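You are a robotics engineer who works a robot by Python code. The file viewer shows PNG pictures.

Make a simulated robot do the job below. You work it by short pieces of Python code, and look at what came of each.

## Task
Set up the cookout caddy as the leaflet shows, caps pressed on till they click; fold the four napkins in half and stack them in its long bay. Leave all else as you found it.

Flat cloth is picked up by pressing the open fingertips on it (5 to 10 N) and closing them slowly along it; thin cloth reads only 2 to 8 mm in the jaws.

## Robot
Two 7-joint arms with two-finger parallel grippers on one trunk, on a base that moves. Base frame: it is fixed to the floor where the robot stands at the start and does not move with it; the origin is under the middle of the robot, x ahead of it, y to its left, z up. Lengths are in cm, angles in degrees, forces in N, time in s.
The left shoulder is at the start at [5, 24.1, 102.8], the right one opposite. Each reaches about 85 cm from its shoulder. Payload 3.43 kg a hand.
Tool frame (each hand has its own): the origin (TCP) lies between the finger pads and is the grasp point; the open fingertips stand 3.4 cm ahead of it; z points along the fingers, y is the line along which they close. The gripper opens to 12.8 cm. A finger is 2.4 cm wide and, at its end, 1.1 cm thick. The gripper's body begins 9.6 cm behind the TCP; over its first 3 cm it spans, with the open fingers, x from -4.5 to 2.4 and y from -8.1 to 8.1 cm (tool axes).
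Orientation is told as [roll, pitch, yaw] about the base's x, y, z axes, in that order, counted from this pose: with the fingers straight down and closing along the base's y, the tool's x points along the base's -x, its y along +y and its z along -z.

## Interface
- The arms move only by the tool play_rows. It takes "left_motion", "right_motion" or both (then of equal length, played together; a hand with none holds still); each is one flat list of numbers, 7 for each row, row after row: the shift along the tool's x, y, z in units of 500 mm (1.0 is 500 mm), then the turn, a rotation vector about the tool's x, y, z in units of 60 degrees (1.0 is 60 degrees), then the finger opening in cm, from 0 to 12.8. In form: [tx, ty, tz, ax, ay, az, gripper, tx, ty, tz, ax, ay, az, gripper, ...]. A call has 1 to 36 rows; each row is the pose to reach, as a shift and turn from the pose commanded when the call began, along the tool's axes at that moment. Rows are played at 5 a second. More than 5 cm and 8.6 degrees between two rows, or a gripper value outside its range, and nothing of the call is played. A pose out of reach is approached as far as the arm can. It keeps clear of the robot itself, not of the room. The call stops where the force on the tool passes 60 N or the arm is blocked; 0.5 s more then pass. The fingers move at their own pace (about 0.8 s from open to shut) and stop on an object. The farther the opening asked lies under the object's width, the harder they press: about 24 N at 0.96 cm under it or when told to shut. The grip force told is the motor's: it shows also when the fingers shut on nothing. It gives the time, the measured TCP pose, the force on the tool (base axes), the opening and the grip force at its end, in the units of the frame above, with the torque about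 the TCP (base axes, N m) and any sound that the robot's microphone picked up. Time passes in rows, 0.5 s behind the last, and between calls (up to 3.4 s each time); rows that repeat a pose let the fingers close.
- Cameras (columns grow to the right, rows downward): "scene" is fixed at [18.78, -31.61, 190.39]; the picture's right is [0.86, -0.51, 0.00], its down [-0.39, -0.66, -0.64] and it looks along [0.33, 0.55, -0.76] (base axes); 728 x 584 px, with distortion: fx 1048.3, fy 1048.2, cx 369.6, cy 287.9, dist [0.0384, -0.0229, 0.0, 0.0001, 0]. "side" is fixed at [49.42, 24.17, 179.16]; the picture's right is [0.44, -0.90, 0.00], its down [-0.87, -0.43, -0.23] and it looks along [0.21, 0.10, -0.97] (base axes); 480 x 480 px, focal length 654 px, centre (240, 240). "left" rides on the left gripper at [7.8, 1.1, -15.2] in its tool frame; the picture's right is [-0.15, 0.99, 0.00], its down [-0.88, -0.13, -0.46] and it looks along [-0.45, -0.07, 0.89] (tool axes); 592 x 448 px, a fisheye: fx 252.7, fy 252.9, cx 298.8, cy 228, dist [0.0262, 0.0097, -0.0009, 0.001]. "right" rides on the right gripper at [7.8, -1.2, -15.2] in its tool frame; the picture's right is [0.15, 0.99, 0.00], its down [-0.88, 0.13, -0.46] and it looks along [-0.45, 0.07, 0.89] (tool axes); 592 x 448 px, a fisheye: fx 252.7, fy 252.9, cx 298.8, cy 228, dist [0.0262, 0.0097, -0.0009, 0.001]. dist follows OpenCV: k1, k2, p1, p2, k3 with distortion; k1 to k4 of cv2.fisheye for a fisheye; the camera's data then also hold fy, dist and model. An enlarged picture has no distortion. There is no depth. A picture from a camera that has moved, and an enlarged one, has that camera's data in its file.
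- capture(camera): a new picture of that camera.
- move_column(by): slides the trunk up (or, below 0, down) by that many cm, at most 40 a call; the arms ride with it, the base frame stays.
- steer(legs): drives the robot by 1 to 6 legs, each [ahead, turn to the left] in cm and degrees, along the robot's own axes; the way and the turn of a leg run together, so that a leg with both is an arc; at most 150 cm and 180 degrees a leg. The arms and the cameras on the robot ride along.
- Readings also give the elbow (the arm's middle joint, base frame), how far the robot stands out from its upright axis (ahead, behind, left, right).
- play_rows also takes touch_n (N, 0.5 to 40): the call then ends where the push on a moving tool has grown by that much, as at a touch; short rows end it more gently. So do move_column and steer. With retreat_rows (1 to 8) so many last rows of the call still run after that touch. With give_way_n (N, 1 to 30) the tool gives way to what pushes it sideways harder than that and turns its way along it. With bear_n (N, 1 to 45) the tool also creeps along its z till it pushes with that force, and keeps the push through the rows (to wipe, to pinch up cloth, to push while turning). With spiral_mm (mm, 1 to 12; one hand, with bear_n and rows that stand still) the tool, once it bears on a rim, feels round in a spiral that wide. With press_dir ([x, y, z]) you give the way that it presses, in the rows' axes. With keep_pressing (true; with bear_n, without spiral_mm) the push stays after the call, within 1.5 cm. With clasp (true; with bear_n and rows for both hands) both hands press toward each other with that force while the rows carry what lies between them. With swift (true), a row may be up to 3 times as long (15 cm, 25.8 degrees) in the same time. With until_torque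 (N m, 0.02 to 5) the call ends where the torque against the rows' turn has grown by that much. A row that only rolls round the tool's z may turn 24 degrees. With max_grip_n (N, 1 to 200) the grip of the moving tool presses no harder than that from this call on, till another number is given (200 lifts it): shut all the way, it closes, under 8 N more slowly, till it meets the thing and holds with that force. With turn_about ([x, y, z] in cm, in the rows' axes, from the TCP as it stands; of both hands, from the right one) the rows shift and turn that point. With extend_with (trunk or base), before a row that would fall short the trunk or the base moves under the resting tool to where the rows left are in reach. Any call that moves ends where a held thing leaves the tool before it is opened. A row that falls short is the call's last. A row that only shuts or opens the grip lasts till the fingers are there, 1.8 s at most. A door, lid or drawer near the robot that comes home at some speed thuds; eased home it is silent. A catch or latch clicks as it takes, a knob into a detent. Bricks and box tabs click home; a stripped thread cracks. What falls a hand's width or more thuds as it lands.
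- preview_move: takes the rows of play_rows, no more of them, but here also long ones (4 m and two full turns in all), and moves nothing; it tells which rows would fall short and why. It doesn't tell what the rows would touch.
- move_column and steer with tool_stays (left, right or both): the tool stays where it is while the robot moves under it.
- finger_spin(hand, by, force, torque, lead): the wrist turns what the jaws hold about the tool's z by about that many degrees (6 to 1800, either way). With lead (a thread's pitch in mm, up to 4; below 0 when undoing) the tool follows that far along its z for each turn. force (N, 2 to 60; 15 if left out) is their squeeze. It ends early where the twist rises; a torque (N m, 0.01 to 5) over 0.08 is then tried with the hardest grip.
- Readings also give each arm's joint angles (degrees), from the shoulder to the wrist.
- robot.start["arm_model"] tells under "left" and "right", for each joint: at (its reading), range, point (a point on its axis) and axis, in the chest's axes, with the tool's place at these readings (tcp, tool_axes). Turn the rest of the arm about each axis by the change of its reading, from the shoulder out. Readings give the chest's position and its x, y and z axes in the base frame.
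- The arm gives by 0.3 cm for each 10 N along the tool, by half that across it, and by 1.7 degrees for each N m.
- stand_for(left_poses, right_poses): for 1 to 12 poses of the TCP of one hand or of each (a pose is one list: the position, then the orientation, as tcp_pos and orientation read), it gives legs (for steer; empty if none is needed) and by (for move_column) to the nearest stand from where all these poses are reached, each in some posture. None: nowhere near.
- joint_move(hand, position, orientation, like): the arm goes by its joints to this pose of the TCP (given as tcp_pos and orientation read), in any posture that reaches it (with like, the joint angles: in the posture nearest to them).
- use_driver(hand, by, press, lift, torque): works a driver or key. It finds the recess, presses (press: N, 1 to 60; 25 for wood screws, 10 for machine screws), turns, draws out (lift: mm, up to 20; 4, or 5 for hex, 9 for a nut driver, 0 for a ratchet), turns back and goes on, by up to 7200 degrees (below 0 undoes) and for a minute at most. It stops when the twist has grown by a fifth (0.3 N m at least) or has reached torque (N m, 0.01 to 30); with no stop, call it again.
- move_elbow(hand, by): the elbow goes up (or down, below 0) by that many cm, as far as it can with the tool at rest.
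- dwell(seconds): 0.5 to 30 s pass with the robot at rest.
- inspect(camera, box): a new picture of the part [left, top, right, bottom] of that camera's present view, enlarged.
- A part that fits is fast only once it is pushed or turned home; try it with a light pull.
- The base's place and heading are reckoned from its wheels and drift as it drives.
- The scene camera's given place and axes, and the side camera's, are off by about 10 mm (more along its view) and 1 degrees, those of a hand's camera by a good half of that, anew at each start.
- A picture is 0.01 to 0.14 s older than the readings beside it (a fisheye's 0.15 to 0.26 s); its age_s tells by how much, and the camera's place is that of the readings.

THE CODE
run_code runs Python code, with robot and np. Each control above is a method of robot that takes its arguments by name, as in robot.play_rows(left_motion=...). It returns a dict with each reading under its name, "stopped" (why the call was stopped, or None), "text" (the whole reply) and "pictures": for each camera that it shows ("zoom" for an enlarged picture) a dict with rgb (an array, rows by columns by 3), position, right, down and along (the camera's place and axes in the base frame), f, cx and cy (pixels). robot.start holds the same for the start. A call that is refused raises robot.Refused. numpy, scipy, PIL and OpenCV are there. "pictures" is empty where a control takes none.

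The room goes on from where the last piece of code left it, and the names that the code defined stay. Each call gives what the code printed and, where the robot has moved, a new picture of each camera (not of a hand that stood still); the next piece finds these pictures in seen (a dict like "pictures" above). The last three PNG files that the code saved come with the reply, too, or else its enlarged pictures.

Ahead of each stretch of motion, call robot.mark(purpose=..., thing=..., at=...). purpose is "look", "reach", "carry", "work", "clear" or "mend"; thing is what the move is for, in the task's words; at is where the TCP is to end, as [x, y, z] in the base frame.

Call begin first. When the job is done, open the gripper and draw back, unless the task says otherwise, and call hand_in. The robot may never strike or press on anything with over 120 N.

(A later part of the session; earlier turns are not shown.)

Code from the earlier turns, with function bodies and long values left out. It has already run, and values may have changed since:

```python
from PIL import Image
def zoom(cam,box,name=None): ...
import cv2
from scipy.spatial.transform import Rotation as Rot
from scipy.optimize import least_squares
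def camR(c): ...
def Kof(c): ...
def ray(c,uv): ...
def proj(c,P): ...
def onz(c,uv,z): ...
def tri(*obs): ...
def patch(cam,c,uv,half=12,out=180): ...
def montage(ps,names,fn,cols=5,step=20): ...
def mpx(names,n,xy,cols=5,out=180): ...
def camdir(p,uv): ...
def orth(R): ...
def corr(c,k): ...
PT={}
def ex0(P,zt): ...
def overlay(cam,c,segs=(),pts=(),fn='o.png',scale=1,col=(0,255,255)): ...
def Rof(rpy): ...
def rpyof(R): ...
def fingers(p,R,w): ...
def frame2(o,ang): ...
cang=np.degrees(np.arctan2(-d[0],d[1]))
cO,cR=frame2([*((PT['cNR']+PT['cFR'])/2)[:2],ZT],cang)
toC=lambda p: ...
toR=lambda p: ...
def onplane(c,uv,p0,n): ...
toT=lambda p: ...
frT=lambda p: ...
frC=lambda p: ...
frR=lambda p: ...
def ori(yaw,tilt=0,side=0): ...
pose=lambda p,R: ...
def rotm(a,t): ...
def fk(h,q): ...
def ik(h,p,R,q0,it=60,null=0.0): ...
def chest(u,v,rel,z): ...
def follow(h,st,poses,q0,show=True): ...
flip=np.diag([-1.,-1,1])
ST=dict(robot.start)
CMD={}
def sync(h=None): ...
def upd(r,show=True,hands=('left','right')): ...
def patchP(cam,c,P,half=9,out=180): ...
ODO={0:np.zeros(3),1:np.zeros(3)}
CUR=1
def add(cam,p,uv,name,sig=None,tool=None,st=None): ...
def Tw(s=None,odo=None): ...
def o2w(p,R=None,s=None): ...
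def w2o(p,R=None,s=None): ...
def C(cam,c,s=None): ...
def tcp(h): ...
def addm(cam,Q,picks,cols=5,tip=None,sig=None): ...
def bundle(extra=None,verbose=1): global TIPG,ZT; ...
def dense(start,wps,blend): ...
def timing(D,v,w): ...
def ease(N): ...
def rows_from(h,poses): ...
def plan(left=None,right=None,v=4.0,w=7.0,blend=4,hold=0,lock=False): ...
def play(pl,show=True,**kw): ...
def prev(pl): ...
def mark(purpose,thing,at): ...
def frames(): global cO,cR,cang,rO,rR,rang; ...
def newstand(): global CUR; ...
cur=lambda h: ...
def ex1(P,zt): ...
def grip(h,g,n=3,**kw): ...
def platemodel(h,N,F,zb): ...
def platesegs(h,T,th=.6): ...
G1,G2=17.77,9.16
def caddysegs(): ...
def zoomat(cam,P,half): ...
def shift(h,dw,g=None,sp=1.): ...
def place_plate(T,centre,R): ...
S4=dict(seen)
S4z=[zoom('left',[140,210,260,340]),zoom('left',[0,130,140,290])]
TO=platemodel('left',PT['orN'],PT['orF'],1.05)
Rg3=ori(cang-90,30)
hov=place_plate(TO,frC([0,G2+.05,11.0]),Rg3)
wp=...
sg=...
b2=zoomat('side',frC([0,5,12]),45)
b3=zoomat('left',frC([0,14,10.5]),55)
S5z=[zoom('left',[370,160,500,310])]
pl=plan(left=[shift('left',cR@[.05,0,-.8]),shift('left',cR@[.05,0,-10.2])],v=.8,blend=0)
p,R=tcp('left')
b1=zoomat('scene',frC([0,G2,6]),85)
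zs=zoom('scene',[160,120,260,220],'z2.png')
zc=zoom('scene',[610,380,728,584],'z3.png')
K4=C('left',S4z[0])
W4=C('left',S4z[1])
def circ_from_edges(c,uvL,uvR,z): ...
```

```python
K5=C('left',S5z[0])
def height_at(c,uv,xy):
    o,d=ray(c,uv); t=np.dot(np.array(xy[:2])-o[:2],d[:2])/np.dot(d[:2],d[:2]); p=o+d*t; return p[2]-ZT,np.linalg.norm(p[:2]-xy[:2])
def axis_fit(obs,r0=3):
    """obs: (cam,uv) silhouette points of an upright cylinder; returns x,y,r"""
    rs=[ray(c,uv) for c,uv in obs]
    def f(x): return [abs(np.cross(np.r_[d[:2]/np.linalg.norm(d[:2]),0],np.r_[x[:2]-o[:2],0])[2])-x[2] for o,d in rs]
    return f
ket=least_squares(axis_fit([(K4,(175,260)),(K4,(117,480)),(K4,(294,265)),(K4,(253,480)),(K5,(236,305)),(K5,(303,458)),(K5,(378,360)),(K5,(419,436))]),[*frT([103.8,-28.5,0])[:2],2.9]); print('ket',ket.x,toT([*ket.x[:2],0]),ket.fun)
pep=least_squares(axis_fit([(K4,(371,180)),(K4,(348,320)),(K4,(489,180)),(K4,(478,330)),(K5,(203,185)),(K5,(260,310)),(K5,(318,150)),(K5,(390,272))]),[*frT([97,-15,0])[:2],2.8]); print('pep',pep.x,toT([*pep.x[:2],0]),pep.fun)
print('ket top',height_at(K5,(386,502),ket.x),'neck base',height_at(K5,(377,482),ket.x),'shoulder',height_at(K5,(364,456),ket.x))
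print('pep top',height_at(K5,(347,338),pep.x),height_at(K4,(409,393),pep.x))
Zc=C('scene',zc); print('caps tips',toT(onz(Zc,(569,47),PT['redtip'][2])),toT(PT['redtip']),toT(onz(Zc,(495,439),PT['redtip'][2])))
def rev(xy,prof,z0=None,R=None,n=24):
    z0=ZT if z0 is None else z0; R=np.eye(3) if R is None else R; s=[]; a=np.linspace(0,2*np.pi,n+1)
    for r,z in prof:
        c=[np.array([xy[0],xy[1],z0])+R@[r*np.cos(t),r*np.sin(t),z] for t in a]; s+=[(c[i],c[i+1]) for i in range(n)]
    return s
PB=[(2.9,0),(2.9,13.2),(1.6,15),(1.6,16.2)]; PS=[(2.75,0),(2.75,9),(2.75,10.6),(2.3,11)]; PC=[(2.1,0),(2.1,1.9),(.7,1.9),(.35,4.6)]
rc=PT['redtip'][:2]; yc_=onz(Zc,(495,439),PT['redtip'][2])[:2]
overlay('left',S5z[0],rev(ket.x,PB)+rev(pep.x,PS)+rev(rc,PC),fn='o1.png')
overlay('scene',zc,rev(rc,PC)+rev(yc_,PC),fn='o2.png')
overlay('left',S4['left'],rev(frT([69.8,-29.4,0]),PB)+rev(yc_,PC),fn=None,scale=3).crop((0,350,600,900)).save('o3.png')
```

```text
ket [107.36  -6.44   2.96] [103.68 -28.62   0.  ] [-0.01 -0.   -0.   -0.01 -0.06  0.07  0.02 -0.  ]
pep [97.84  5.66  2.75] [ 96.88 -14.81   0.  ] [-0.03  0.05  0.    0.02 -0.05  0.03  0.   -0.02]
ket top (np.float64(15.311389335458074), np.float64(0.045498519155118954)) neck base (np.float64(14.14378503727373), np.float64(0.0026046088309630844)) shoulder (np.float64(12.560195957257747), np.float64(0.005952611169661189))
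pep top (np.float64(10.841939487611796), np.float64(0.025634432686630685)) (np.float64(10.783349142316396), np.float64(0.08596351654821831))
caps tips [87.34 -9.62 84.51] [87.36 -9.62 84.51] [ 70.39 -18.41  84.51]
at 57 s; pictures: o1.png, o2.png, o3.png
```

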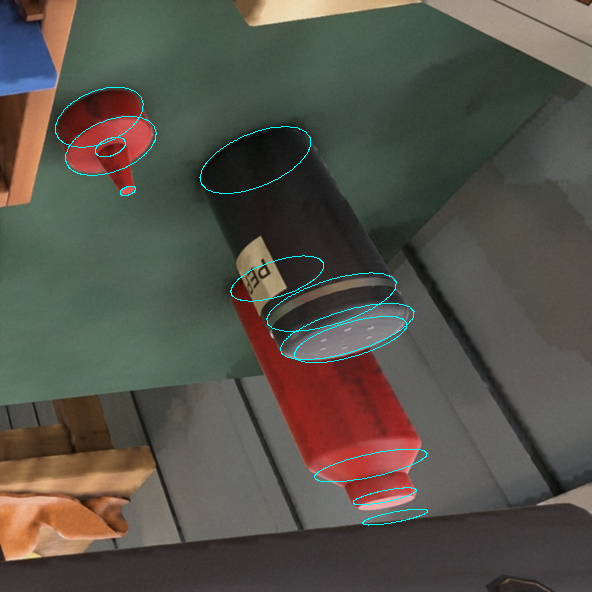

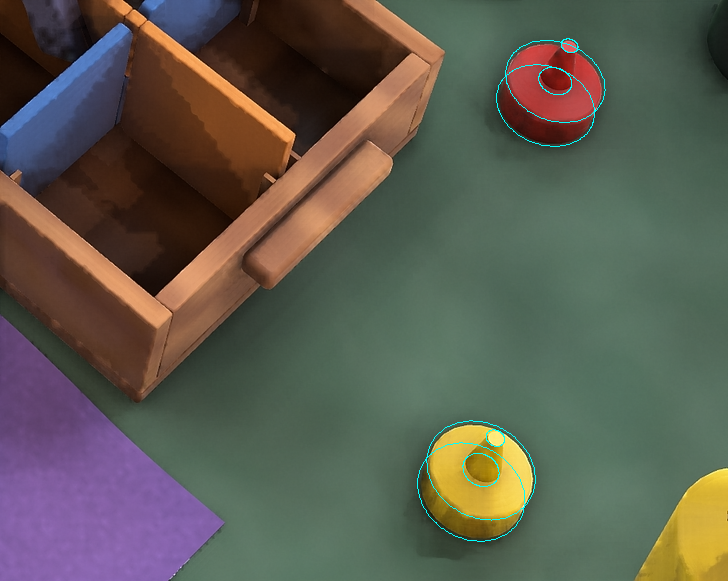

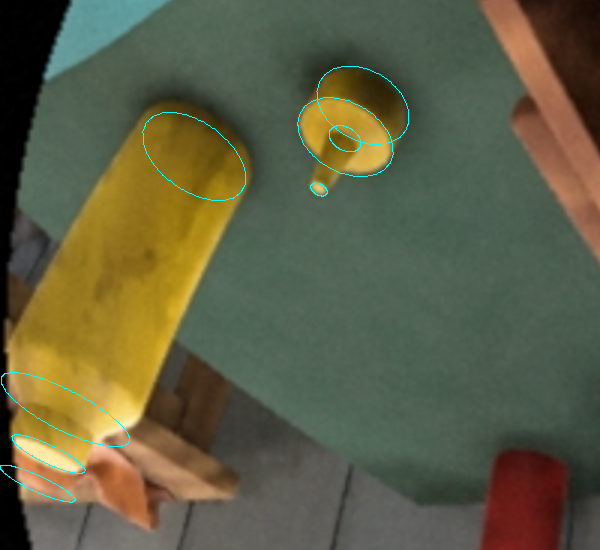

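```python
Zs=C('scene',zs)
sl=least_squares(lambda x:np.r_[axis_fit([(Zs,(232,445)),(Zs,(216,360)),(Zs,(452,420)),(Zs,(420,200))])(x),np.linalg.norm(onz(Zs,(345,520),ZT)[:2]-x[:2])-x[2]+.1],[54,74,2.75]); print('salt',sl.x,toT([*sl.x[:2],0]),sl.fun)
OBJ={'ket':ket.x[:2],'pep':pep.x[:2],'salt':sl.x[:2],'rcap':rc,'ycap':yc_,'mus':frT([69.4,-29.0,0])[:2]}
CELL={'ket':(4.27,13.46),'mus':(4.27,4.9),'salt':(-4.27,13.46),'pep':(-4.27,4.9)}
at=lambda n,z:np.r_[OBJ[n],ZT+z]
cell=lambda n,z:frC([*CELL[n],z])
def orT(az,tilt=0,top=False): return ori(12+az,tilt)@(flip if top else np.eye(3))
b=toT(o2w([*ST['chest position'][:2],0])); print(b)
for rel,z in((45,108),(50,110)):
    print(rel,z)
    ps=[('pre',frT([60,-5,110]),orT(-30,0)@rotm([0,0,1],np.radians(45))),('ket',at('ket',12.4),orT(-26,58,1)),('cell',cell('ket',25),orT(45,58,1)),('cell',cell('ket',13.6),orT(45,58,1)),
    ('mus',at('mus',12.5),orT(0,0,1)),('cell',cell('mus',25),orT(45,0,1)),('cell',cell('mus',13.7),orT(45,0,1)),
    ('pep',at('pep',11.4),orT(-15,22,1)),('cell',cell('pep',12.6),orT(45,22,1)),('salt',at('salt',11.4),orT(59,22,1)),('cell',cell('salt',12.6),orT(45,22,1)),
    ('rcap',at('rcap',3.7),orT(0,0,1)),('on',cell('ket',19),orT(45,0,1)),('ycap',at('ycap',3.7),orT(0,0,1)),('on',cell('mus',19),orT(45,0,1))]
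    follow('right',chest(b[0],b[1],rel,z),ps,ST['right_joint angles'])
```

```text
salt [54.19 74.09  2.79] [68.41 61.21  0.  ] [ 0.01 -0.01 -0.03  0.03 -0.  ]
[13.52 18.89  0.  ]
45 108
pre       [158  84 -74  88 -55 113 -23] err 32.27 d 46.7 elbow [ 56.78 -15.23 113.14]
ket       [  59   94  -72   47 -119   32   48] err 0.00 d 57.5 elbow [ 56.04 -16.62 108.75]
cell      [ 81 130 -67 123 -70  42  -7] err 0.00 d 32.7 elbow [ 38.99 -25.09 111.67]
cell      [ 80 130 -90 126 -79  23 -12] err 0.00 d 31.4 elbow [ 38.88 -25.16 111.17]
mus       [ 57 132 -77  78 -66  83  -8] err 0.00 d 49.9 elbow [ 40.06 -23.08 118.97]
cell      [ 15 127 -20  84 -55  93 -17] err 0.00 d 48.1 elbow [ 49.78 -14.57 125.94]
cell      [ 19 121 -33  94 -61  78 -13] err 0.00 d 44.4 elbow [ 51.01 -16.19 122.65]
pep       [-18 107  -7  48 -68  62  20] err 0.00 d 57.3 elbow [ 58.38 -12.35 115.88]
cell      [ 66 136 -69 125 -70  62 -10] err 0.00 d 31.8 elbow [ 36.79 -24.22 117.07]
salt      [ 95  11 -89  50 -97  75  26] err 0.00 d 56.9 elbow [ 58.74  24.1  110.72]
cell      [ 85 119 -72 131 -84  77  13] err 0.00 d 29.1 elbow [ 44.68 -23.79 109.78]
rcap      [ 58  89 -59  58 -90  89  14] err 0.00 d 55.3 elbow [ 57.74 -14.79 107.7 ]
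on        [ 89  85 -62  92 -89 113   7] err 2.30 d 45.2 elbow [ 58.97 -13.24 108.86]
ycap      [ 53 127 -81  97 -69  66  12] err 0.00 d 43.4 elbow [ 42.86 -22.45 118.7 ]
on        [ 23 119 -26  90 -64  90 -12] err 0.00 d 45.8 elbow [ 50.87 -16.9  121.71]
50 110
pre       [168  63 -65  21 -71 113 -19] err 53.23 d 60.7 elbow [ 57.37  -8.26 125.31]
ket       [  71  100  -92   47 -114   27   50] err 0.00 d 57.5 elbow [ 56.63 -15.26 111.1 ]
cell      [ 88 138 -74 124 -71  44 -11] err 0.00 d 32.0 elbow [ 38.1  -23.68 111.31]
cell      [ 87 139 -98 126 -77  25 -19] err 0.00 d 31.4 elbow [ 37.8  -23.73 110.73]
mus       [ 63 137 -85  77 -68  81 -10] err 0.00 d 50.2 elbow [ 40.45 -21.77 119.85]
cell      [ 29 128 -34  88 -58  92 -17] err 0.00 d 46.6 elbow [ 49.76 -14.66 126.58]
cell      [ 33 123 -50  97 -64  76 -13] err 0.00 d 43.3 elbow [ 51.01 -15.69 123.82]
pep       [ 15 104 -37  51 -74  62  21] err 0.00 d 56.8 elbow [ 58.43 -12.4  116.41]
cell      [ 70 144 -77 126 -71  60 -14] err 0.00 d 31.4 elbow [ 36.05 -22.59 118.7 ]
salt      [  92   22  -88   61 -101   75   31] err 0.00 d 54.6 elbow [ 61.5   23.72 111.23]
cell      [ 81 130 -76 133 -84  70   9] err 0.00 d 28.1 elbow [ 42.76 -22.73 113.33]
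rcap      [ 53  98 -68  60 -78  80  12] err 0.00 d 54.9 elbow [ 57.97 -13.82 112.08]
on        [ 24 115 -24  97 -67  89   1] err 0.01 d 43.5 elbow [ 54.68 -13.67 122.23]
ycap      [ 47 132 -90  97 -62  57   6] err 0.00 d 43.6 elbow [ 44.78 -19.31 123.03]
on        [ 35 124 -43  94 -63  85 -14] err 0.00 d 44.5 elbow [ 50.38 -15.96 124.06]
at 57 s; pictures: none, as the robot has not moved
```

```python
mark('clear','orange divider',frC([0,15,24]))
play(plan(left=[shift('left',[0,0,.4],g=3.4)],hold=1),show=False)
r=upd(robot.move_column(by=7.0),False); sync()
pl=plan(left=[(frC([0,13.6,18]),Rg3,3.4),(frC([-4,17,26]),ori(cang-90,10),4)]); prev(pl); play(pl)
mark('reach','ketchup bottle',at('ket',12.4))
r=upd(robot.steer(legs=[[0,84]])); sync(); print(r['robot x, y, heading'],r['chest position'])
```

```text
rows 6 | every row is in reach
t 61.2 stopped: None
  left [64.93, 23.87, 106.09] [0.1, -10.4, -77.0] F [0.4, -1.8, 0.7] M [0.3, 0.11, 0.01] w 3.93 gf 0.0 q [-36.4, 136.8, 47.0, 90.2, 129.4, -80.0, -19.9]
   ["left joints allow a turn about the tool's z of: [160.0, -200.0]"]
t 65.2 stopped: None
  left [14.36, 76.22, 106.05] [0.0, -10.4, 4.8] F [2.4, -0.2, -0.8] M [-0.13, 0.45, 0.13] w 3.93 gf 0.0 q [-36.5, 136.9, 47.0, 89.9, 129.4, -80.0, -20.1]
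  right [26.19, 46.31, 113.36] [0.0, 0.0, 56.8] F [-0.2, 1.3, -0.6] M [-0.45, -0.17, 0.03] w 12.8 gf 0.0 q [134.2, 13.4, -87.2, 94.8, -45.6, 98.0, -94.2]
[9.54, 20.8, 56.7] [9.49, 20.81, 110.0]
at 65 s; pictures: scene, right, left, side
```

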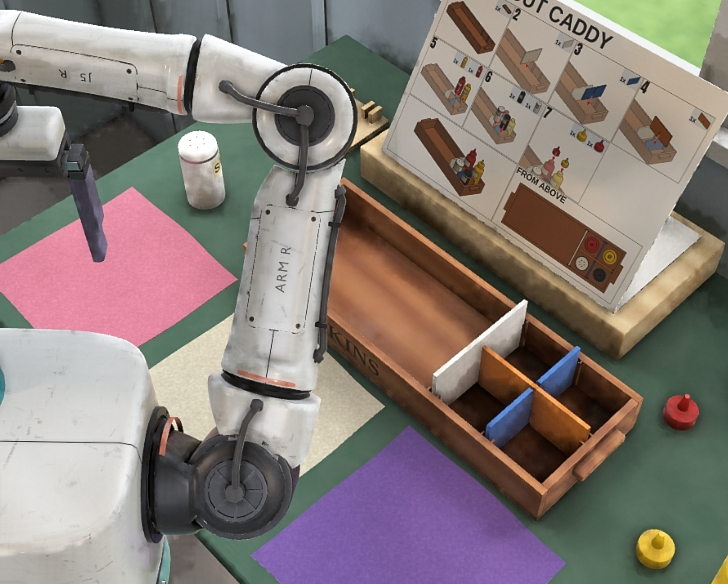

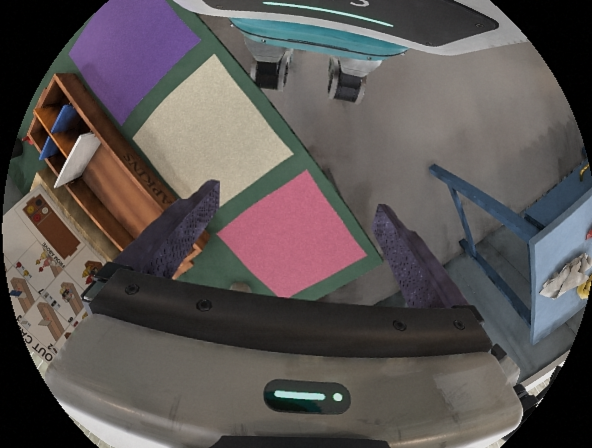

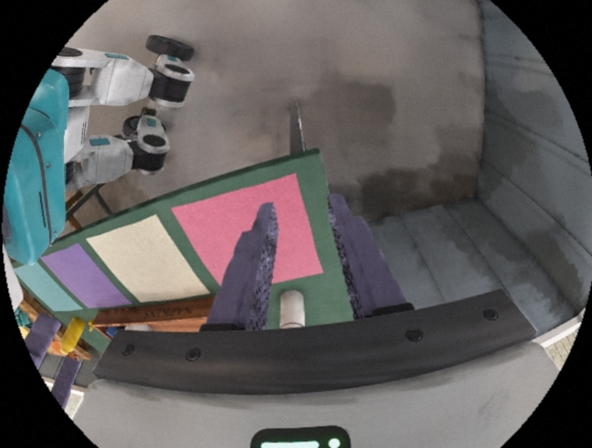

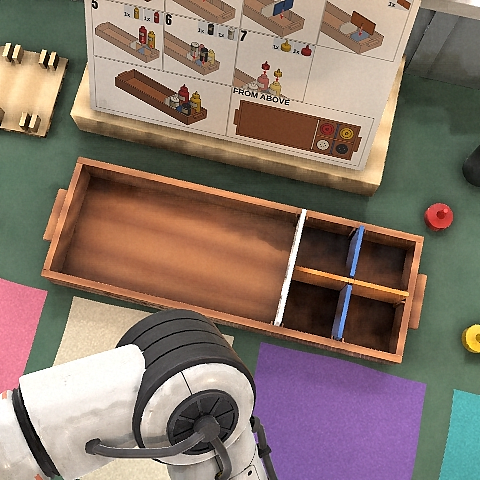

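```python
def napmask(rgb,name):
    h=cv2.cvtColor(cv2.GaussianBlur(rgb,(0,0),1.0),cv2.COLOR_RGB2LAB).astype(float); L,a,b=h[...,0],h[...,1]-128,h[...,2]-128
    if name.startswith('pink'): return (a>14)&(b<18)&(b>-14)&(L>80)
    if name.startswith('purp'): return (a>8)&(b<-11)
    if name.startswith('crea'): return (L>135)&(a>-5)&(a<9)&(b>5)&(b<28)
    if name.startswith('teal'): return (a<-12)&(b<0)&(L>105)
NB={'FL':('FR','NL'),'FR':('FL','NR'),'NL':('NR','FL'),'NR':('NL','FR')}
def corner_auto(cam,c,n,half=14):
    cc=C(cam,c); uv=proj(cc,PT[n]); H,W=c['rgb'].shape[:2]
    if not(12<uv[0]<W-12 and 12<uv[1]<H-12): return None
    if cam in('left','right') and np.hypot(uv[0]-c['cx'],uv[1]-c['cy'])>262: return None
    p=patch(cam,c,uv,half); pc=C(cam,p); base=n[:-2]; ds=[]
    for k in NB[n[-2:]]:
        o=PT.get(base+k)
        if o is None: o=PT[n]+(frT([1,0,0])*(1 if k[0]=='F' else -1) if k[1]==n[-1] else frT([0,1,0])*(1 if k[1]=='L' else -1))
        e=(o-PT[n])/np.linalg.norm(o-PT[n]); d=proj(pc,PT[n]+e*.5)-proj(pc,PT[n]); ds.append(d/np.linalg.norm(d))
    m=napmask(p['rgb'],n).astype(np.uint8); k,lab,stt,_=cv2.connectedComponentsWithStats(m)
    if k<2: return None
    i=1+np.argmax(stt[1:,4]); 
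    if stt[i,4]<300: return None
    ys,xs=np.nonzero(lab==i); A=np.linalg.inv(np.array(ds).T); ab=np.c_[xs,ys]@A.T
    j=np.argmin(ab.sum(1)); near=np.hypot(xs-xs[j],ys-ys[j])<30
    q=np.array(ds).T@(np.percentile(ab[near],1.5,axis=0)-.5)
    if min(*q,180-q[0],180-q[1])<8 or np.hypot(q[0]-xs[j],q[1]-ys[j])>9: return None
    return p,q
def register(cams=('left','right'),naps=('pink','cream','purp','teal'),half=14,extra=(),fn='m1.png',new=True):
    if new: newstand()
    F=[]
    for cam in cams:
        c=cur(cam)
        for n in [a+b for a in naps for b in NB if a+b in PT]:
            r=corner_auto(cam,c,n,half)
            if r: F.append((cam,n,*r))
    F+=list(extra)
    def f(x):
        ODO[CUR]=x; out=[]
        for cam,n,p,q in F:
            o,d=ray(C(cam,p),q); e=PT[n]-o; out.append(np.cross(e/np.linalg.norm(e),d)/.002)
        return np.concatenate(out)
    s=least_squares(f,ODO[CUR].copy(),loss='cauchy',f_scale=2,x_scale=[1,1,.02]); s=least_squares(f,s.x,loss='cauchy',f_scale=1.5,x_scale=[1,1,.02]); e=np.linalg.norm(f(s.x).reshape(-1,3),axis=1)
    print('odo',s.x[:2],round(np.degrees(s.x[2]),2),[(c[0]+n,round(float(v),1)) for (c,n,_,_),v in zip(F,e)])
    if fn:
        ps=[]
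        for cam,n,p,q in F:
            p=dict(p); p['rgb']=p['rgb'].copy(); cv2.circle(p['rgb'],(int(round(q[0])),int(round(q[1]))),3,(255,255,0),1); u=proj(C(cam,p),PT[n]); cv2.circle(p['rgb'],(int(u[0]),int(u[1])),2,(255,0,0),-1); ps.append(p)
        montage(ps,[c[0]+n for c,n,_,_ in F],fn)
    return F
register(half=20);
Rk=orT(-26,58,1); dk=frT([np.cos(np.radians(-26)),np.sin(np.radians(-26)),0])
gK=at('ket',12.45)-dk*1.2
def yawtilt(yaw,az,t):
    a=np.radians(12+az); return rotm([np.sin(a),-np.cos(a),0],np.radians(t))@ori(12+yaw)
wp=[(frT([58,24,ZT+31]),yawtilt(-35,0,0),11),(frT([73,-3,ZT+28]),yawtilt(-125,-26,22),10),(gK-dk*9+[0,0,5.5],Rk,9.5)]
pl=plan(right=wp,w=8.2,v=4.5,hold=3,blend=10); prev(pl);
```

```text
odo [0.  0.5] 1.09 [('lpinkFL', 0.5), ('lpinkFR', 11.2), ('lpinkNL', 0.7), ('lpinkNR', 0.5), ('lcreamFL', 0.5), ('lcreamFR', 0.9), ('lcreamNL', 0.7), ('lcreamNR', 0.5), ('lpurpFL', 0.5), ('lpurpFR', 0.8), ('lpurpNL', 0.8), ('ltealFL', 0.4), ('rpinkFR', 0.5), ('rpinkNL', 0.3), ('rpinkNR', 0.6), ('rcreamFR', 0.6), ('rcreamNL', 0.9), ('rcreamNR', 0.2), ('rpurpFL', 0.8), ('rpurpNL', 0.6)]
rows 37 | right hand would fall short: row 16, 17, 18, 19, 20, 21, 22, 23, 24, 25, 26, 27, 28, 29, 30, 31, 32, 33, 34, 35, 36 (row 16: joint 1, 6 at its end (1 is at the shoulder); short by 2.0 cm and 5.0 degrees; another posture of the arm reaches the last pose; with extend_with the robot looks for a place from which the rows are in reach)
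at 65 s; pictures: scene, side, m1.png
```

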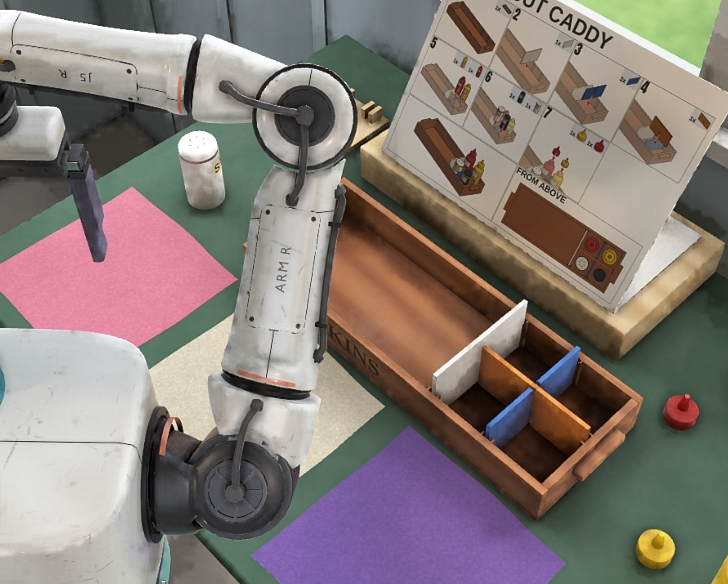

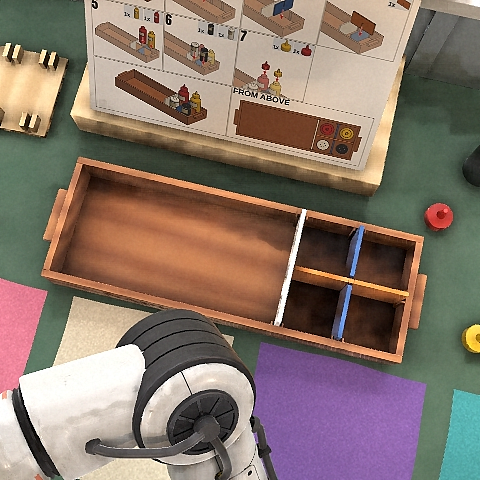

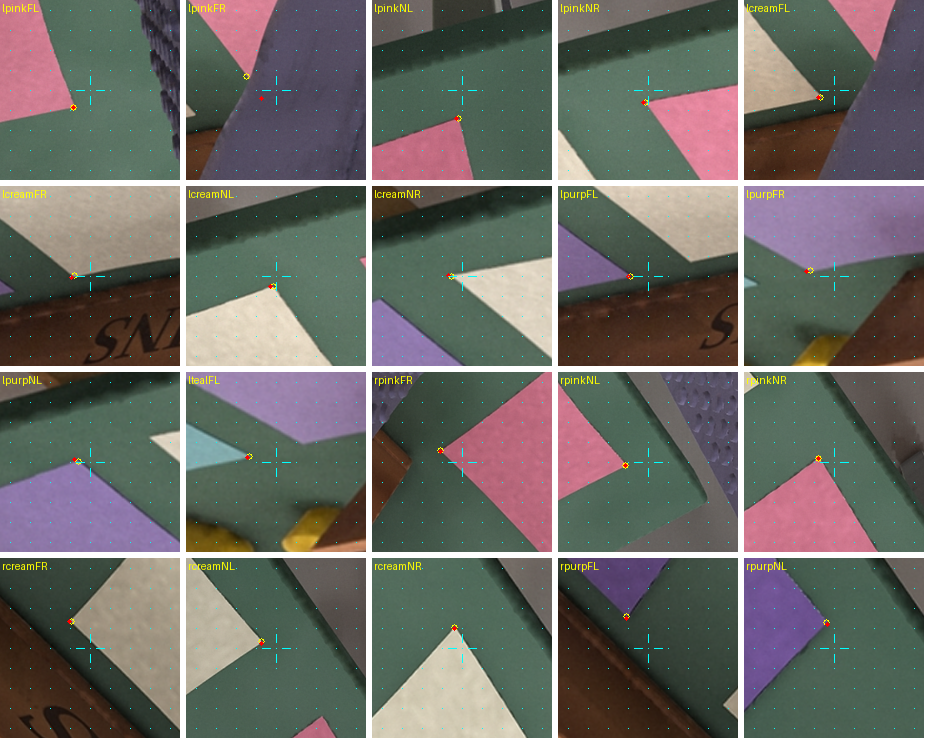

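```python
for z1_,t1,z2_,t2 in((21,15,19,42),(19,25,18,50)):
    wp=[(frT([58,27,ZT+z1_]),yawtilt(-35,40,t1),11),(frT([78,-3,ZT+z2_]),yawtilt(-125,-5,t2),10),(gK-dk*9+[0,0,5.5],Rk,9.5)]
    pl=plan(right=wp,w=8.4,v=4.5,hold=0,blend=10); prev(pl)
    st=(o2w(ST['chest position']),Tw()[0]@np.array(ST['chest axes']).T)
    follow('right',st,[(str(i),w[0],w[1]) for i,w in enumerate(wp)],ST['right_joint angles'])
```

```text
rows 32 | right hand would fall short: row 23 (row 23: joint 7 at its end (1 is at the shoulder); short by 1.9 cm and 201.0 degrees; another posture of the arm reaches the last pose; with extend_with the robot looks for a place from which the rows are in reach)
0         [123  66 -95 131 -78  95 -35] err 0.00 d 29.1 elbow [ 62.75  -4.8  117.59]
1         [  78  125  -69  130 -114   72    2] err 0.00 d 29.4 elbow [ 42.39 -24.07 114.17]
2         [  71  116  -81   87 -134   47   68] err 0.00 d 47.0 elbow [ 47.47 -22.25 114.05]
rows 32 | right hand would fall short: row 13, 14, 15, 16, 17, 18, 19, 20, 21, 22, 23 (row 13: joint 4 at its end (1 is at the shoulder); short by 3.1 cm and 8.0 degrees; another posture of the arm reaches the last pose; with extend_with the robot looks for a place from which the rows are in reach)
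0         [118  71 -93 141 -90  92 -29] err 0.00 d 24.1 elbow [ 62.53  -6.5  115.62]
1         [  77  129  -76  136 -128   64   11] err 0.00 d 26.6 elbow [ 40.66 -24.41 114.63]
2         [  73  116  -82   87 -134   48   67] err 0.00 d 47.0 elbow [ 47.44 -22.32 113.68]
at 65 s; pictures: scene, side
```

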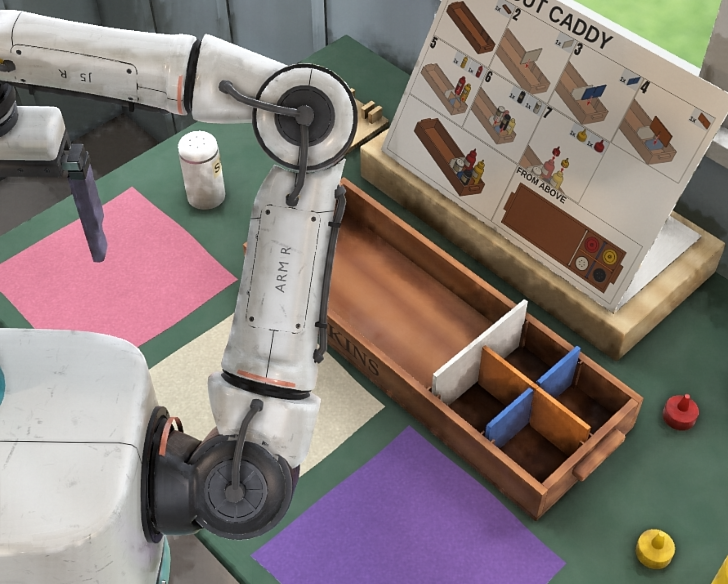

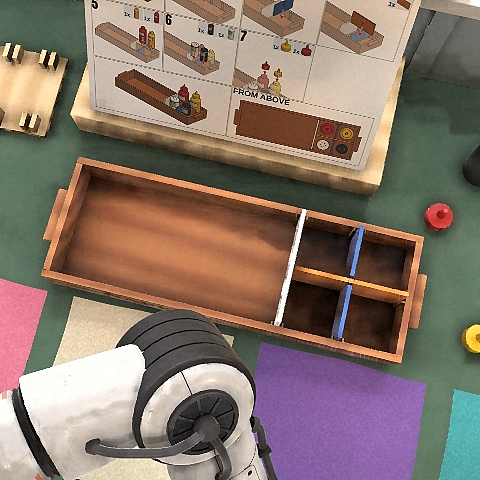

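```python
def rows_from(h,poses):
    p0,R0_,_=CMD[h]; out=[]; last=np.zeros(3)
    for p,R,g in poses:
        rv=Rot.from_matrix(R0_.T@R).as_rotvec(); n=np.linalg.norm(rv)
        if n>1e-6:
            alt=rv*(1-2*np.pi/n)
            if np.linalg.norm(alt-last)<np.linalg.norm(rv-last): rv=alt
        last=rv; out+=[*(R0_.T@(p-p0)/50),*(np.degrees(rv)/60),min(12.8,max(0,g))]
    return [float(x) for x in out]
def ok(pl): return 'every row is in reach' in prev(pl)['text']
for z1_,t1,z2_,t2 in((20,8,19,33),(21,15,19,42)):
    wp=[(frT([60,27,ZT+z1_]),yawtilt(-35,40,t1),11),(frT([80,-3,ZT+z2_]),yawtilt(-125,-5,t2),10),(gK-dk*9+[0,0,5.5],Rk,9.5)]
    pl=plan(right=wp,w=8.2,v=4.5,hold=3,blend=10)
    if ok(pl):
        play(pl); print(toT(o2w(ST['right_elbow']))); register(cams=('left',),fn=None)
        c=cur('right'); overlay('right',c,rev(OBJ['ket'],[(2.95,0),(2.95,12.5),(1.65,14.1),(1.65,15.3)])+rev(OBJ['pep'],PS)+rev(rc,PC)+caddysegs(),fn='o1.png',scale=1.6)
        break
```

```text
rows 36 | every row is in reach
t 72.5 stopped: None
  right [96.96, -6.13, 97.98] [0.2, 58.1, 165.1] F [-1.0, 2.1, -1.7] M [-0.09, -0.08, 0.07] w 9.7 gf 0.1 q [142.6, 119.7, -110.0, 87.1, -151.6, 67.3, 37.0]
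   ["right joints allow a turn about the tool's z of: [150.0, -330.0]"]
[ 49.14 -19.33  98.7 ]
odo [0.   0.42] 0.98 [('lpinkFL', 0.3), ('lpinkFR', 11.2), ('lpinkNL', 0.2), ('lpinkNR', 0.1), ('lcreamFL', 0.1), ('lcreamFR', 0.3), ('lcreamNL', 0.4), ('lcreamNR', 0.2), ('lpurpFL', 0.2), ('lpurpFR', 0.3), ('lpurpNL', 0.6)]
at 73 s; pictures: scene, right, side, o1.png
```

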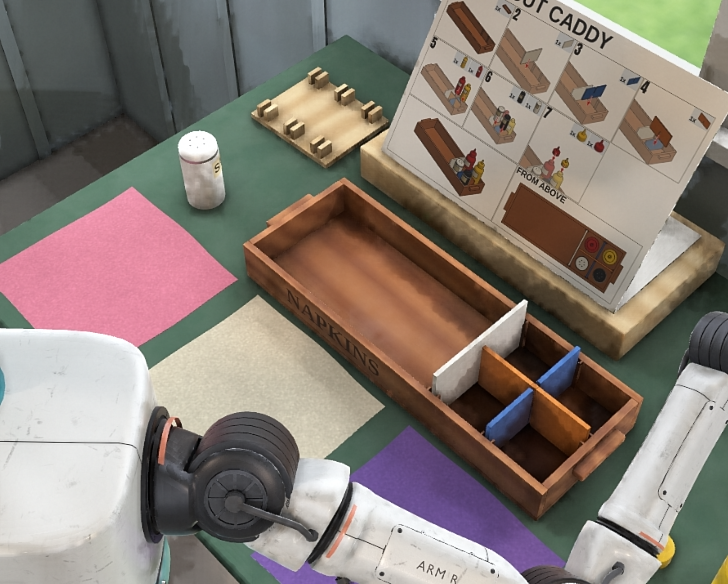

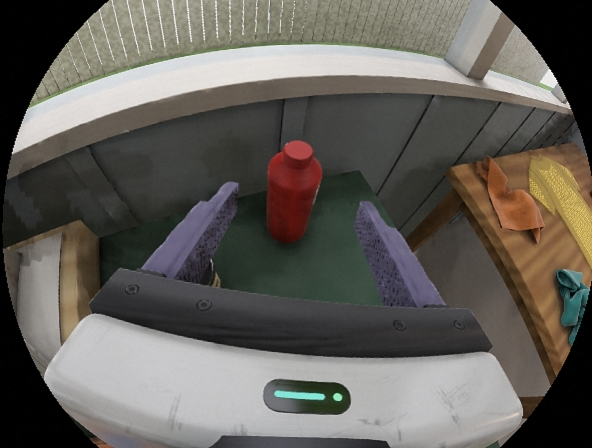

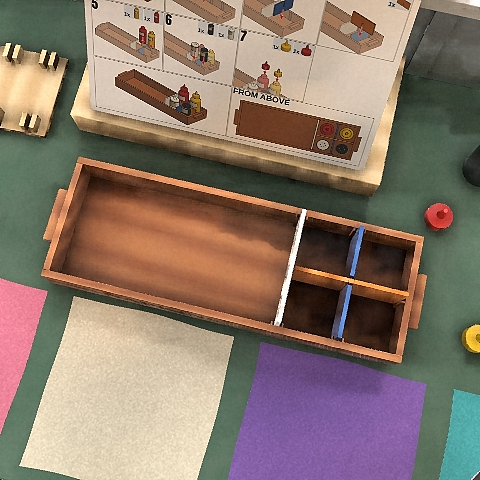

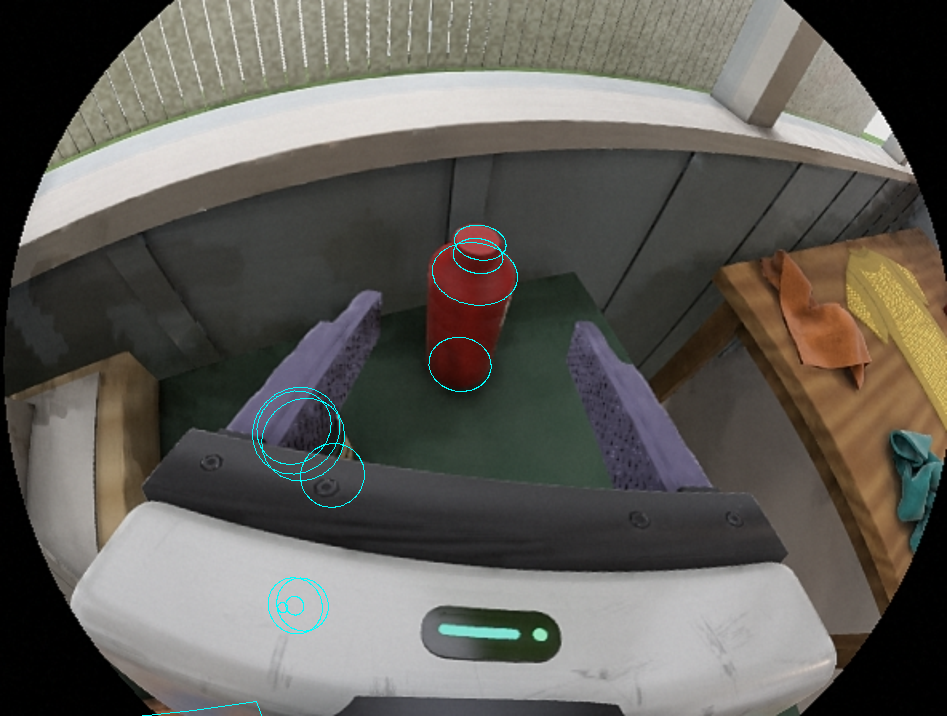

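```python
def sim(h,pl,q0=None,W=None,null=0.,every=4,show=True):
    cp=np.array(ST['chest position']);cRm=orth(np.array(ST['chest axes']).T);q=np.array(ST[h+'_joint angles'] if q0 is None else q0,float);out=[]
    for i,(p,R,g) in enumerate(pl[h]):
        q,e,P=ik(h,cRm.T@(p-cp),cRm.T@R,q,it=25,null=null); el=toT(o2w(cp+cRm@P[3])); out.append((q.copy(),el,e))
        if show and(i%every==every-1 or i==len(pl[h])-1): print(i,np.round(q).astype(int),'err %.1f'%e,'elbow',el,'wrist',toT(o2w(cp+cRm@P[5])))
    return out
sim('right',pl,q0=[134.2, 13.4, -87.2, 94.8, -45.6, 98.0, -94.2]);
zk=zoomat('right',at('ket',8),62); 
PB=[(2.95,0),(2.95,12.5),(1.65,14.1),(1.65,15.3)]
overlay('right',zk,rev(OBJ['ket'],PB),fn='o1.png');
```

```text
3 [135  30 -95 109 -49  92 -77] err 0.0 elbow [ 57.98  10.33 129.7 ] wrist [ 41.97  35.57 132.99]
7 [ 137   50 -108  121  -60   89  -57] err 0.0 elbow [ 61.07   0.85 125.29] wrist [ 50.98  29.09 127.49]
11 [ 141   71 -118  126  -75   93  -39] err 0.0 elbow [ 60.8   -8.45 118.64] wrist [ 57.97  21.09 123.53]
15 [ 147   96 -118  130  -94  105  -28] err 0.0 elbow [ 56.68 -16.07 108.2 ] wrist [ 61.06  10.5  121.6 ]
19 [ 148  112 -112  125 -114  110  -23] err 0.0 elbow [ 52.26 -18.31 101.13] wrist [ 64.53   1.86 119.76]
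23 [ 149  121 -108  115 -131  102  -14] err 0.0 elbow [ 49.45 -18.59  97.45] wrist [ 67.97  -5.49 117.2 ]
27 [ 154  126 -109  105 -145   87    2] err 0.0 elbow [ 48.53 -17.43  94.55] wrist [ 71.06 -11.35 113.52]
31 [ 163  125 -114   89 -159   74   23] err 0.0 elbow [ 50.78 -15.64  94.19] wrist [ 75.96 -15.3  110.62]
35 [ 164  124 -115   87 -160   73   25] err 0.0 elbow [ 51.07 -15.49  94.29] wrist [ 76.44 -15.58 110.44]
at 73 s; pictures: o1.png
```

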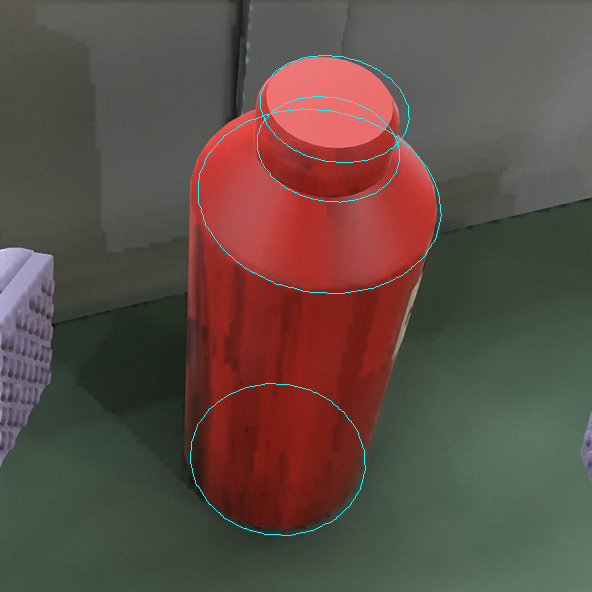

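```python
Zk=C('right',zk); print(toT(onz(Zk,(330,102),ZT+15.3)),tri((Zk,(330,102)),(K5,(386,502))))
OBJ['ket']=(onz(Zk,(330,102),ZT+15.3)[:2]+OBJ['ket'])/2+0
k2=least_squares(lambda x:np.r_[axis_fit([(Zk,(190,200)),(Zk,(185,440)),(Zk,(436,215)),(Zk,(368,460))])(x),.5*(x[:2]-OBJ['ket'])],[*OBJ['ket'],2.95]); print(k2.x,toT([*k2.x[:2],0]),k2.fun); OBJ['ket']=k2.x[:2]
gK=at('ket',12.45)-dk*1.2
def tcp_for(base,R,off): return np.array(base)-R@off
offK=Rk.T@(at('ket',0)-gK)
for az in(45,70,90):
    Rk2=orT(az,58,1); pK=tcp_for(cell('ket',1.22),Rk2,offK)
    wp=[(gK,Rk,9.5),(gK+[0,0,13],Rk,0),(tcp_for(frT([88,-12,ZT+14]),orT(az/2-10,58,1),offK),orT(az/2-10,58,1),0),(pK+[0,0,11],Rk2,0),(pK,Rk2,0)]
    print(az); sim('right',plan(right=wp),null=.05,every=5)
```

```text
[103.86 -28.57  95.28] (array([107.32,  -6.35,  95.36]), [0.09, 0.09])
[107.46  -6.33   3.  ] [103.8  -28.53   0.  ] [ 0.    0.01 -0.07  0.06  0.01  0.03]
45
4 [ 123   99 -107   54 -134   49   36] err 0.0 elbow [ 55.04 -17.6  107.77] wrist [ 84.73 -19.23 112.21]
9 [ 117  119  -84   92 -119   64   16] err 0.0 elbow [ 46.47 -22.48 104.14] wrist [ 72.36 -17.43 118.59]
14 [115 130 -82 117 -93  64   0] err 0.0 elbow [ 40.62 -23.88 102.26] wrist [ 63.56 -12.38 117.94]
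19 [ 112  137 -103  127  -91   44  -12] err 0.0 elbow [ 36.95 -24.24 101.58] wrist [ 61.84  -8.35 107.27]
20 [ 110  137 -104  127  -91   41  -13] err 0.0 elbow [ 36.73 -24.4  102.11] wrist [ 61.84  -8.35 106.16]
70
4 [ 123   99 -107   54 -134   49   36] err 0.0 elbow [ 55.04 -17.6  107.77] wrist [ 84.73 -19.23 112.23]
9 [ 118  115  -85   82 -116   61    9] err 0.0 elbow [ 48.05 -21.89 104.82] wrist [ 74.8  -20.08 118.44]
14 [117 126 -80  97 -84  68 -20] err 0.0 elbow [ 42.89 -23.44 102.74] wrist [ 68.23 -20.12 118.59]
19 [117 123 -88 103 -61  73 -41] err 0.0 elbow [ 44.34 -23.07 103.08] wrist [ 69.69 -14.34 116.7 ]
23 [ 114  128 -105  106  -58   60  -55] err 0.0 elbow [ 41.63 -23.65 102.24] wrist [ 69.58 -13.28 106.16]
90
4 [ 123   99 -107   54 -134   49   36] err 0.0 elbow [ 55.03 -17.61 107.76] wrist [ 84.73 -19.23 112.18]
9 [ 118  113  -85   77 -114   59    5] err 0.0 elbow [ 49.1  -21.43 105.31] wrist [ 76.19 -21.41 118.35]
14 [117 122 -79  85 -82  70 -28] err 0.0 elbow [ 44.95 -22.97 103.62] wrist [ 70.89 -23.98 118.81]
19 [116 118 -84  86 -59  82 -50] err 0.0 elbow [ 46.51 -22.53 104.48] wrist [ 73.35 -20.44 117.88]
24 [ 110  115 -100   87  -44   79  -73] err 0.0 elbow [ 47.99 -22.09 105.86] wrist [ 76.84 -14.56 109.78]
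26 [ 107  115 -105   87  -41   75  -79] err 0.0 elbow [ 47.76 -22.24 106.09] wrist [ 76.84 -14.56 106.16]
at 73 s; pictures: none, as the robot has not moved
```

```python
pl=plan(right=[(gK-dk*3+[0,0,1.2],Rk,9.0),(gK,Rk,8.6,.6)],v=3); ok(pl); play(pl,show=False)
grip('right',0.0,n=3)
p,R=tcp('right'); offK=R.T@(at('ket',0)-p); upK=R.T@[0,0,1]; print(offK,upK)
zk=zoomat('right',at('ket',11),70); overlay('right',zk,rev(OBJ['ket'],PB),fn='o1.png');
```

```text
rows 7 | every row is in reach
t 75.5 stopped: None
  right [105.86, -8.03, 92.45] [0.4, 58.0, 165.4] F [-0.4, 2.2, -1.9] M [-0.11, -0.33, 0.0] w 5.94 gf 24.4 q [133.9, 101.3, -129.1, 53.3, -135.6, 39.9, 44.6]
   ["right joints allow a turn about the tool's z of: [140.0, -220.0]"]
[-9.95  0.04  7.61] [ 0.85  0.   -0.53]
at 76 s; pictures: scene, right, side, o1.png
```

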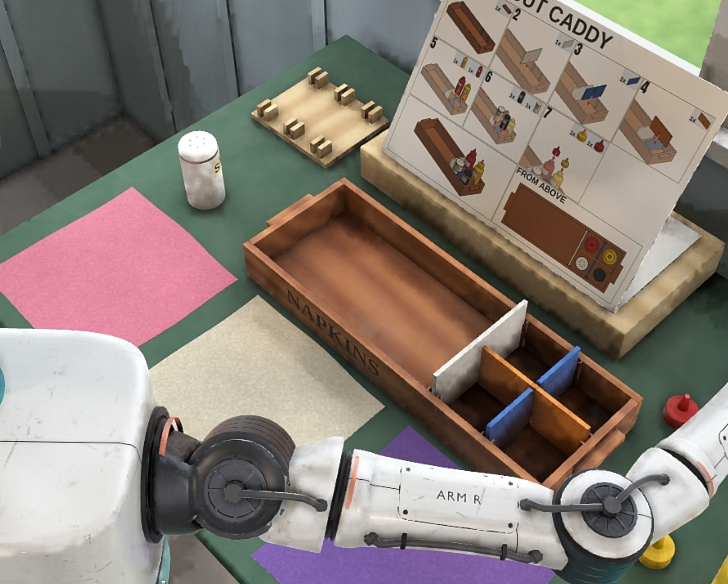

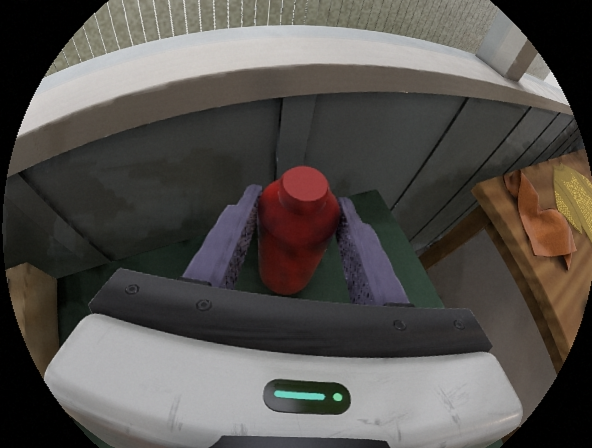

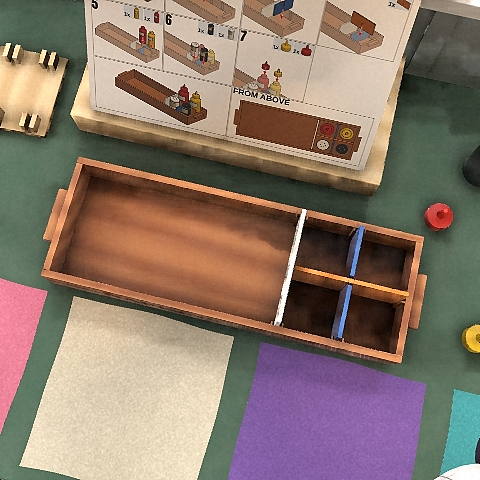

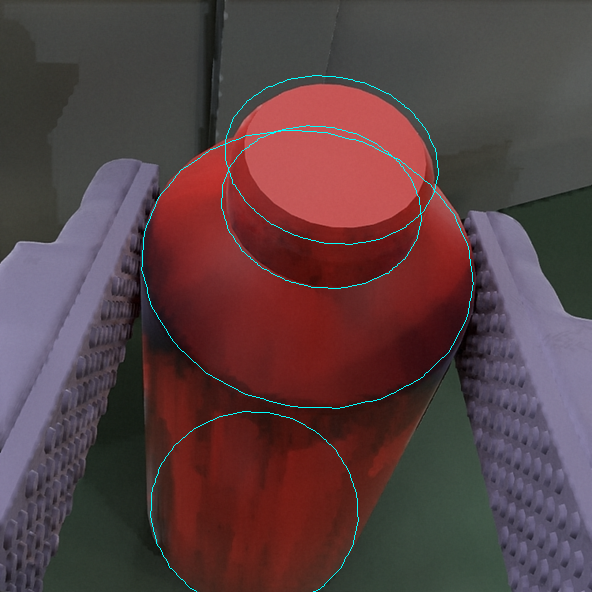

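```python
offK[1]=0
Rk2=orT(47,58,1); pK=tcp_for(cell('ket',1.22),Rk2,offK); Rm=orT(10,58,1)
wp=[(gK+[0,0,4],Rk,0,.6),(gK+[0,0,14]-dk*1.5,Rk,0),(tcp_for(frT([87,-14,ZT+15]),Rm,offK),Rm,0),(pK+[0,0,12.5],Rk2,0),(pK+[0,0,10.0],Rk2,0,.6)]
pl=plan(right=wp,hold=3,v=3.5,blend=3)
def heldrev(h,off,up,prof):
    p,R=tcp(h); z=R@up; Rr=Rot.align_vectors([z],[[0,0,1]])[0].as_matrix(); b=p+R@off; return rev(b[:2],prof,b[2],Rr)
if ok(pl):
    mark('carry','ketchup bottle',pK); play(pl); print(toT(o2w(ST['right_elbow'])))
    p,R=tcp('right'); print('base in caddy',toC(p+R@offK),cR.T@R@upK)
    sg=heldrev('right',offK,upK,PB)+caddysegs()
    overlay('scene',zoomat('scene',cell('ket',14),95),sg,fn='o1.png'); overlay('side',zoomat('side',cell('ket',14),60),sg,fn='o2.png'); overlay('right',zoomat('right',cell('ket',18),95),sg,fn='o3.png')
```

```text
rows 23 | every row is in reach
t 80.2 stopped: None
  right [73.15, 19.99, 103.67] [0.4, 57.7, -121.5] F [0.5, -1.6, -1.1] M [-0.3, 0.43, 0.47] w 5.94 gf 23.5 q [142.1, 131.0, -97.0, 124.4, -92.3, 78.8, -7.6]
   ["right joints allow a turn about the tool's z of: [180.0, -160.0]"]
[ 44.3  -19.78  95.  ]
base in caddy [ 4.25 13.41 11.21] [0. 0. 1.]
at 80 s; pictures: scene, right, side, o1.png, o2.png, o3.png
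```

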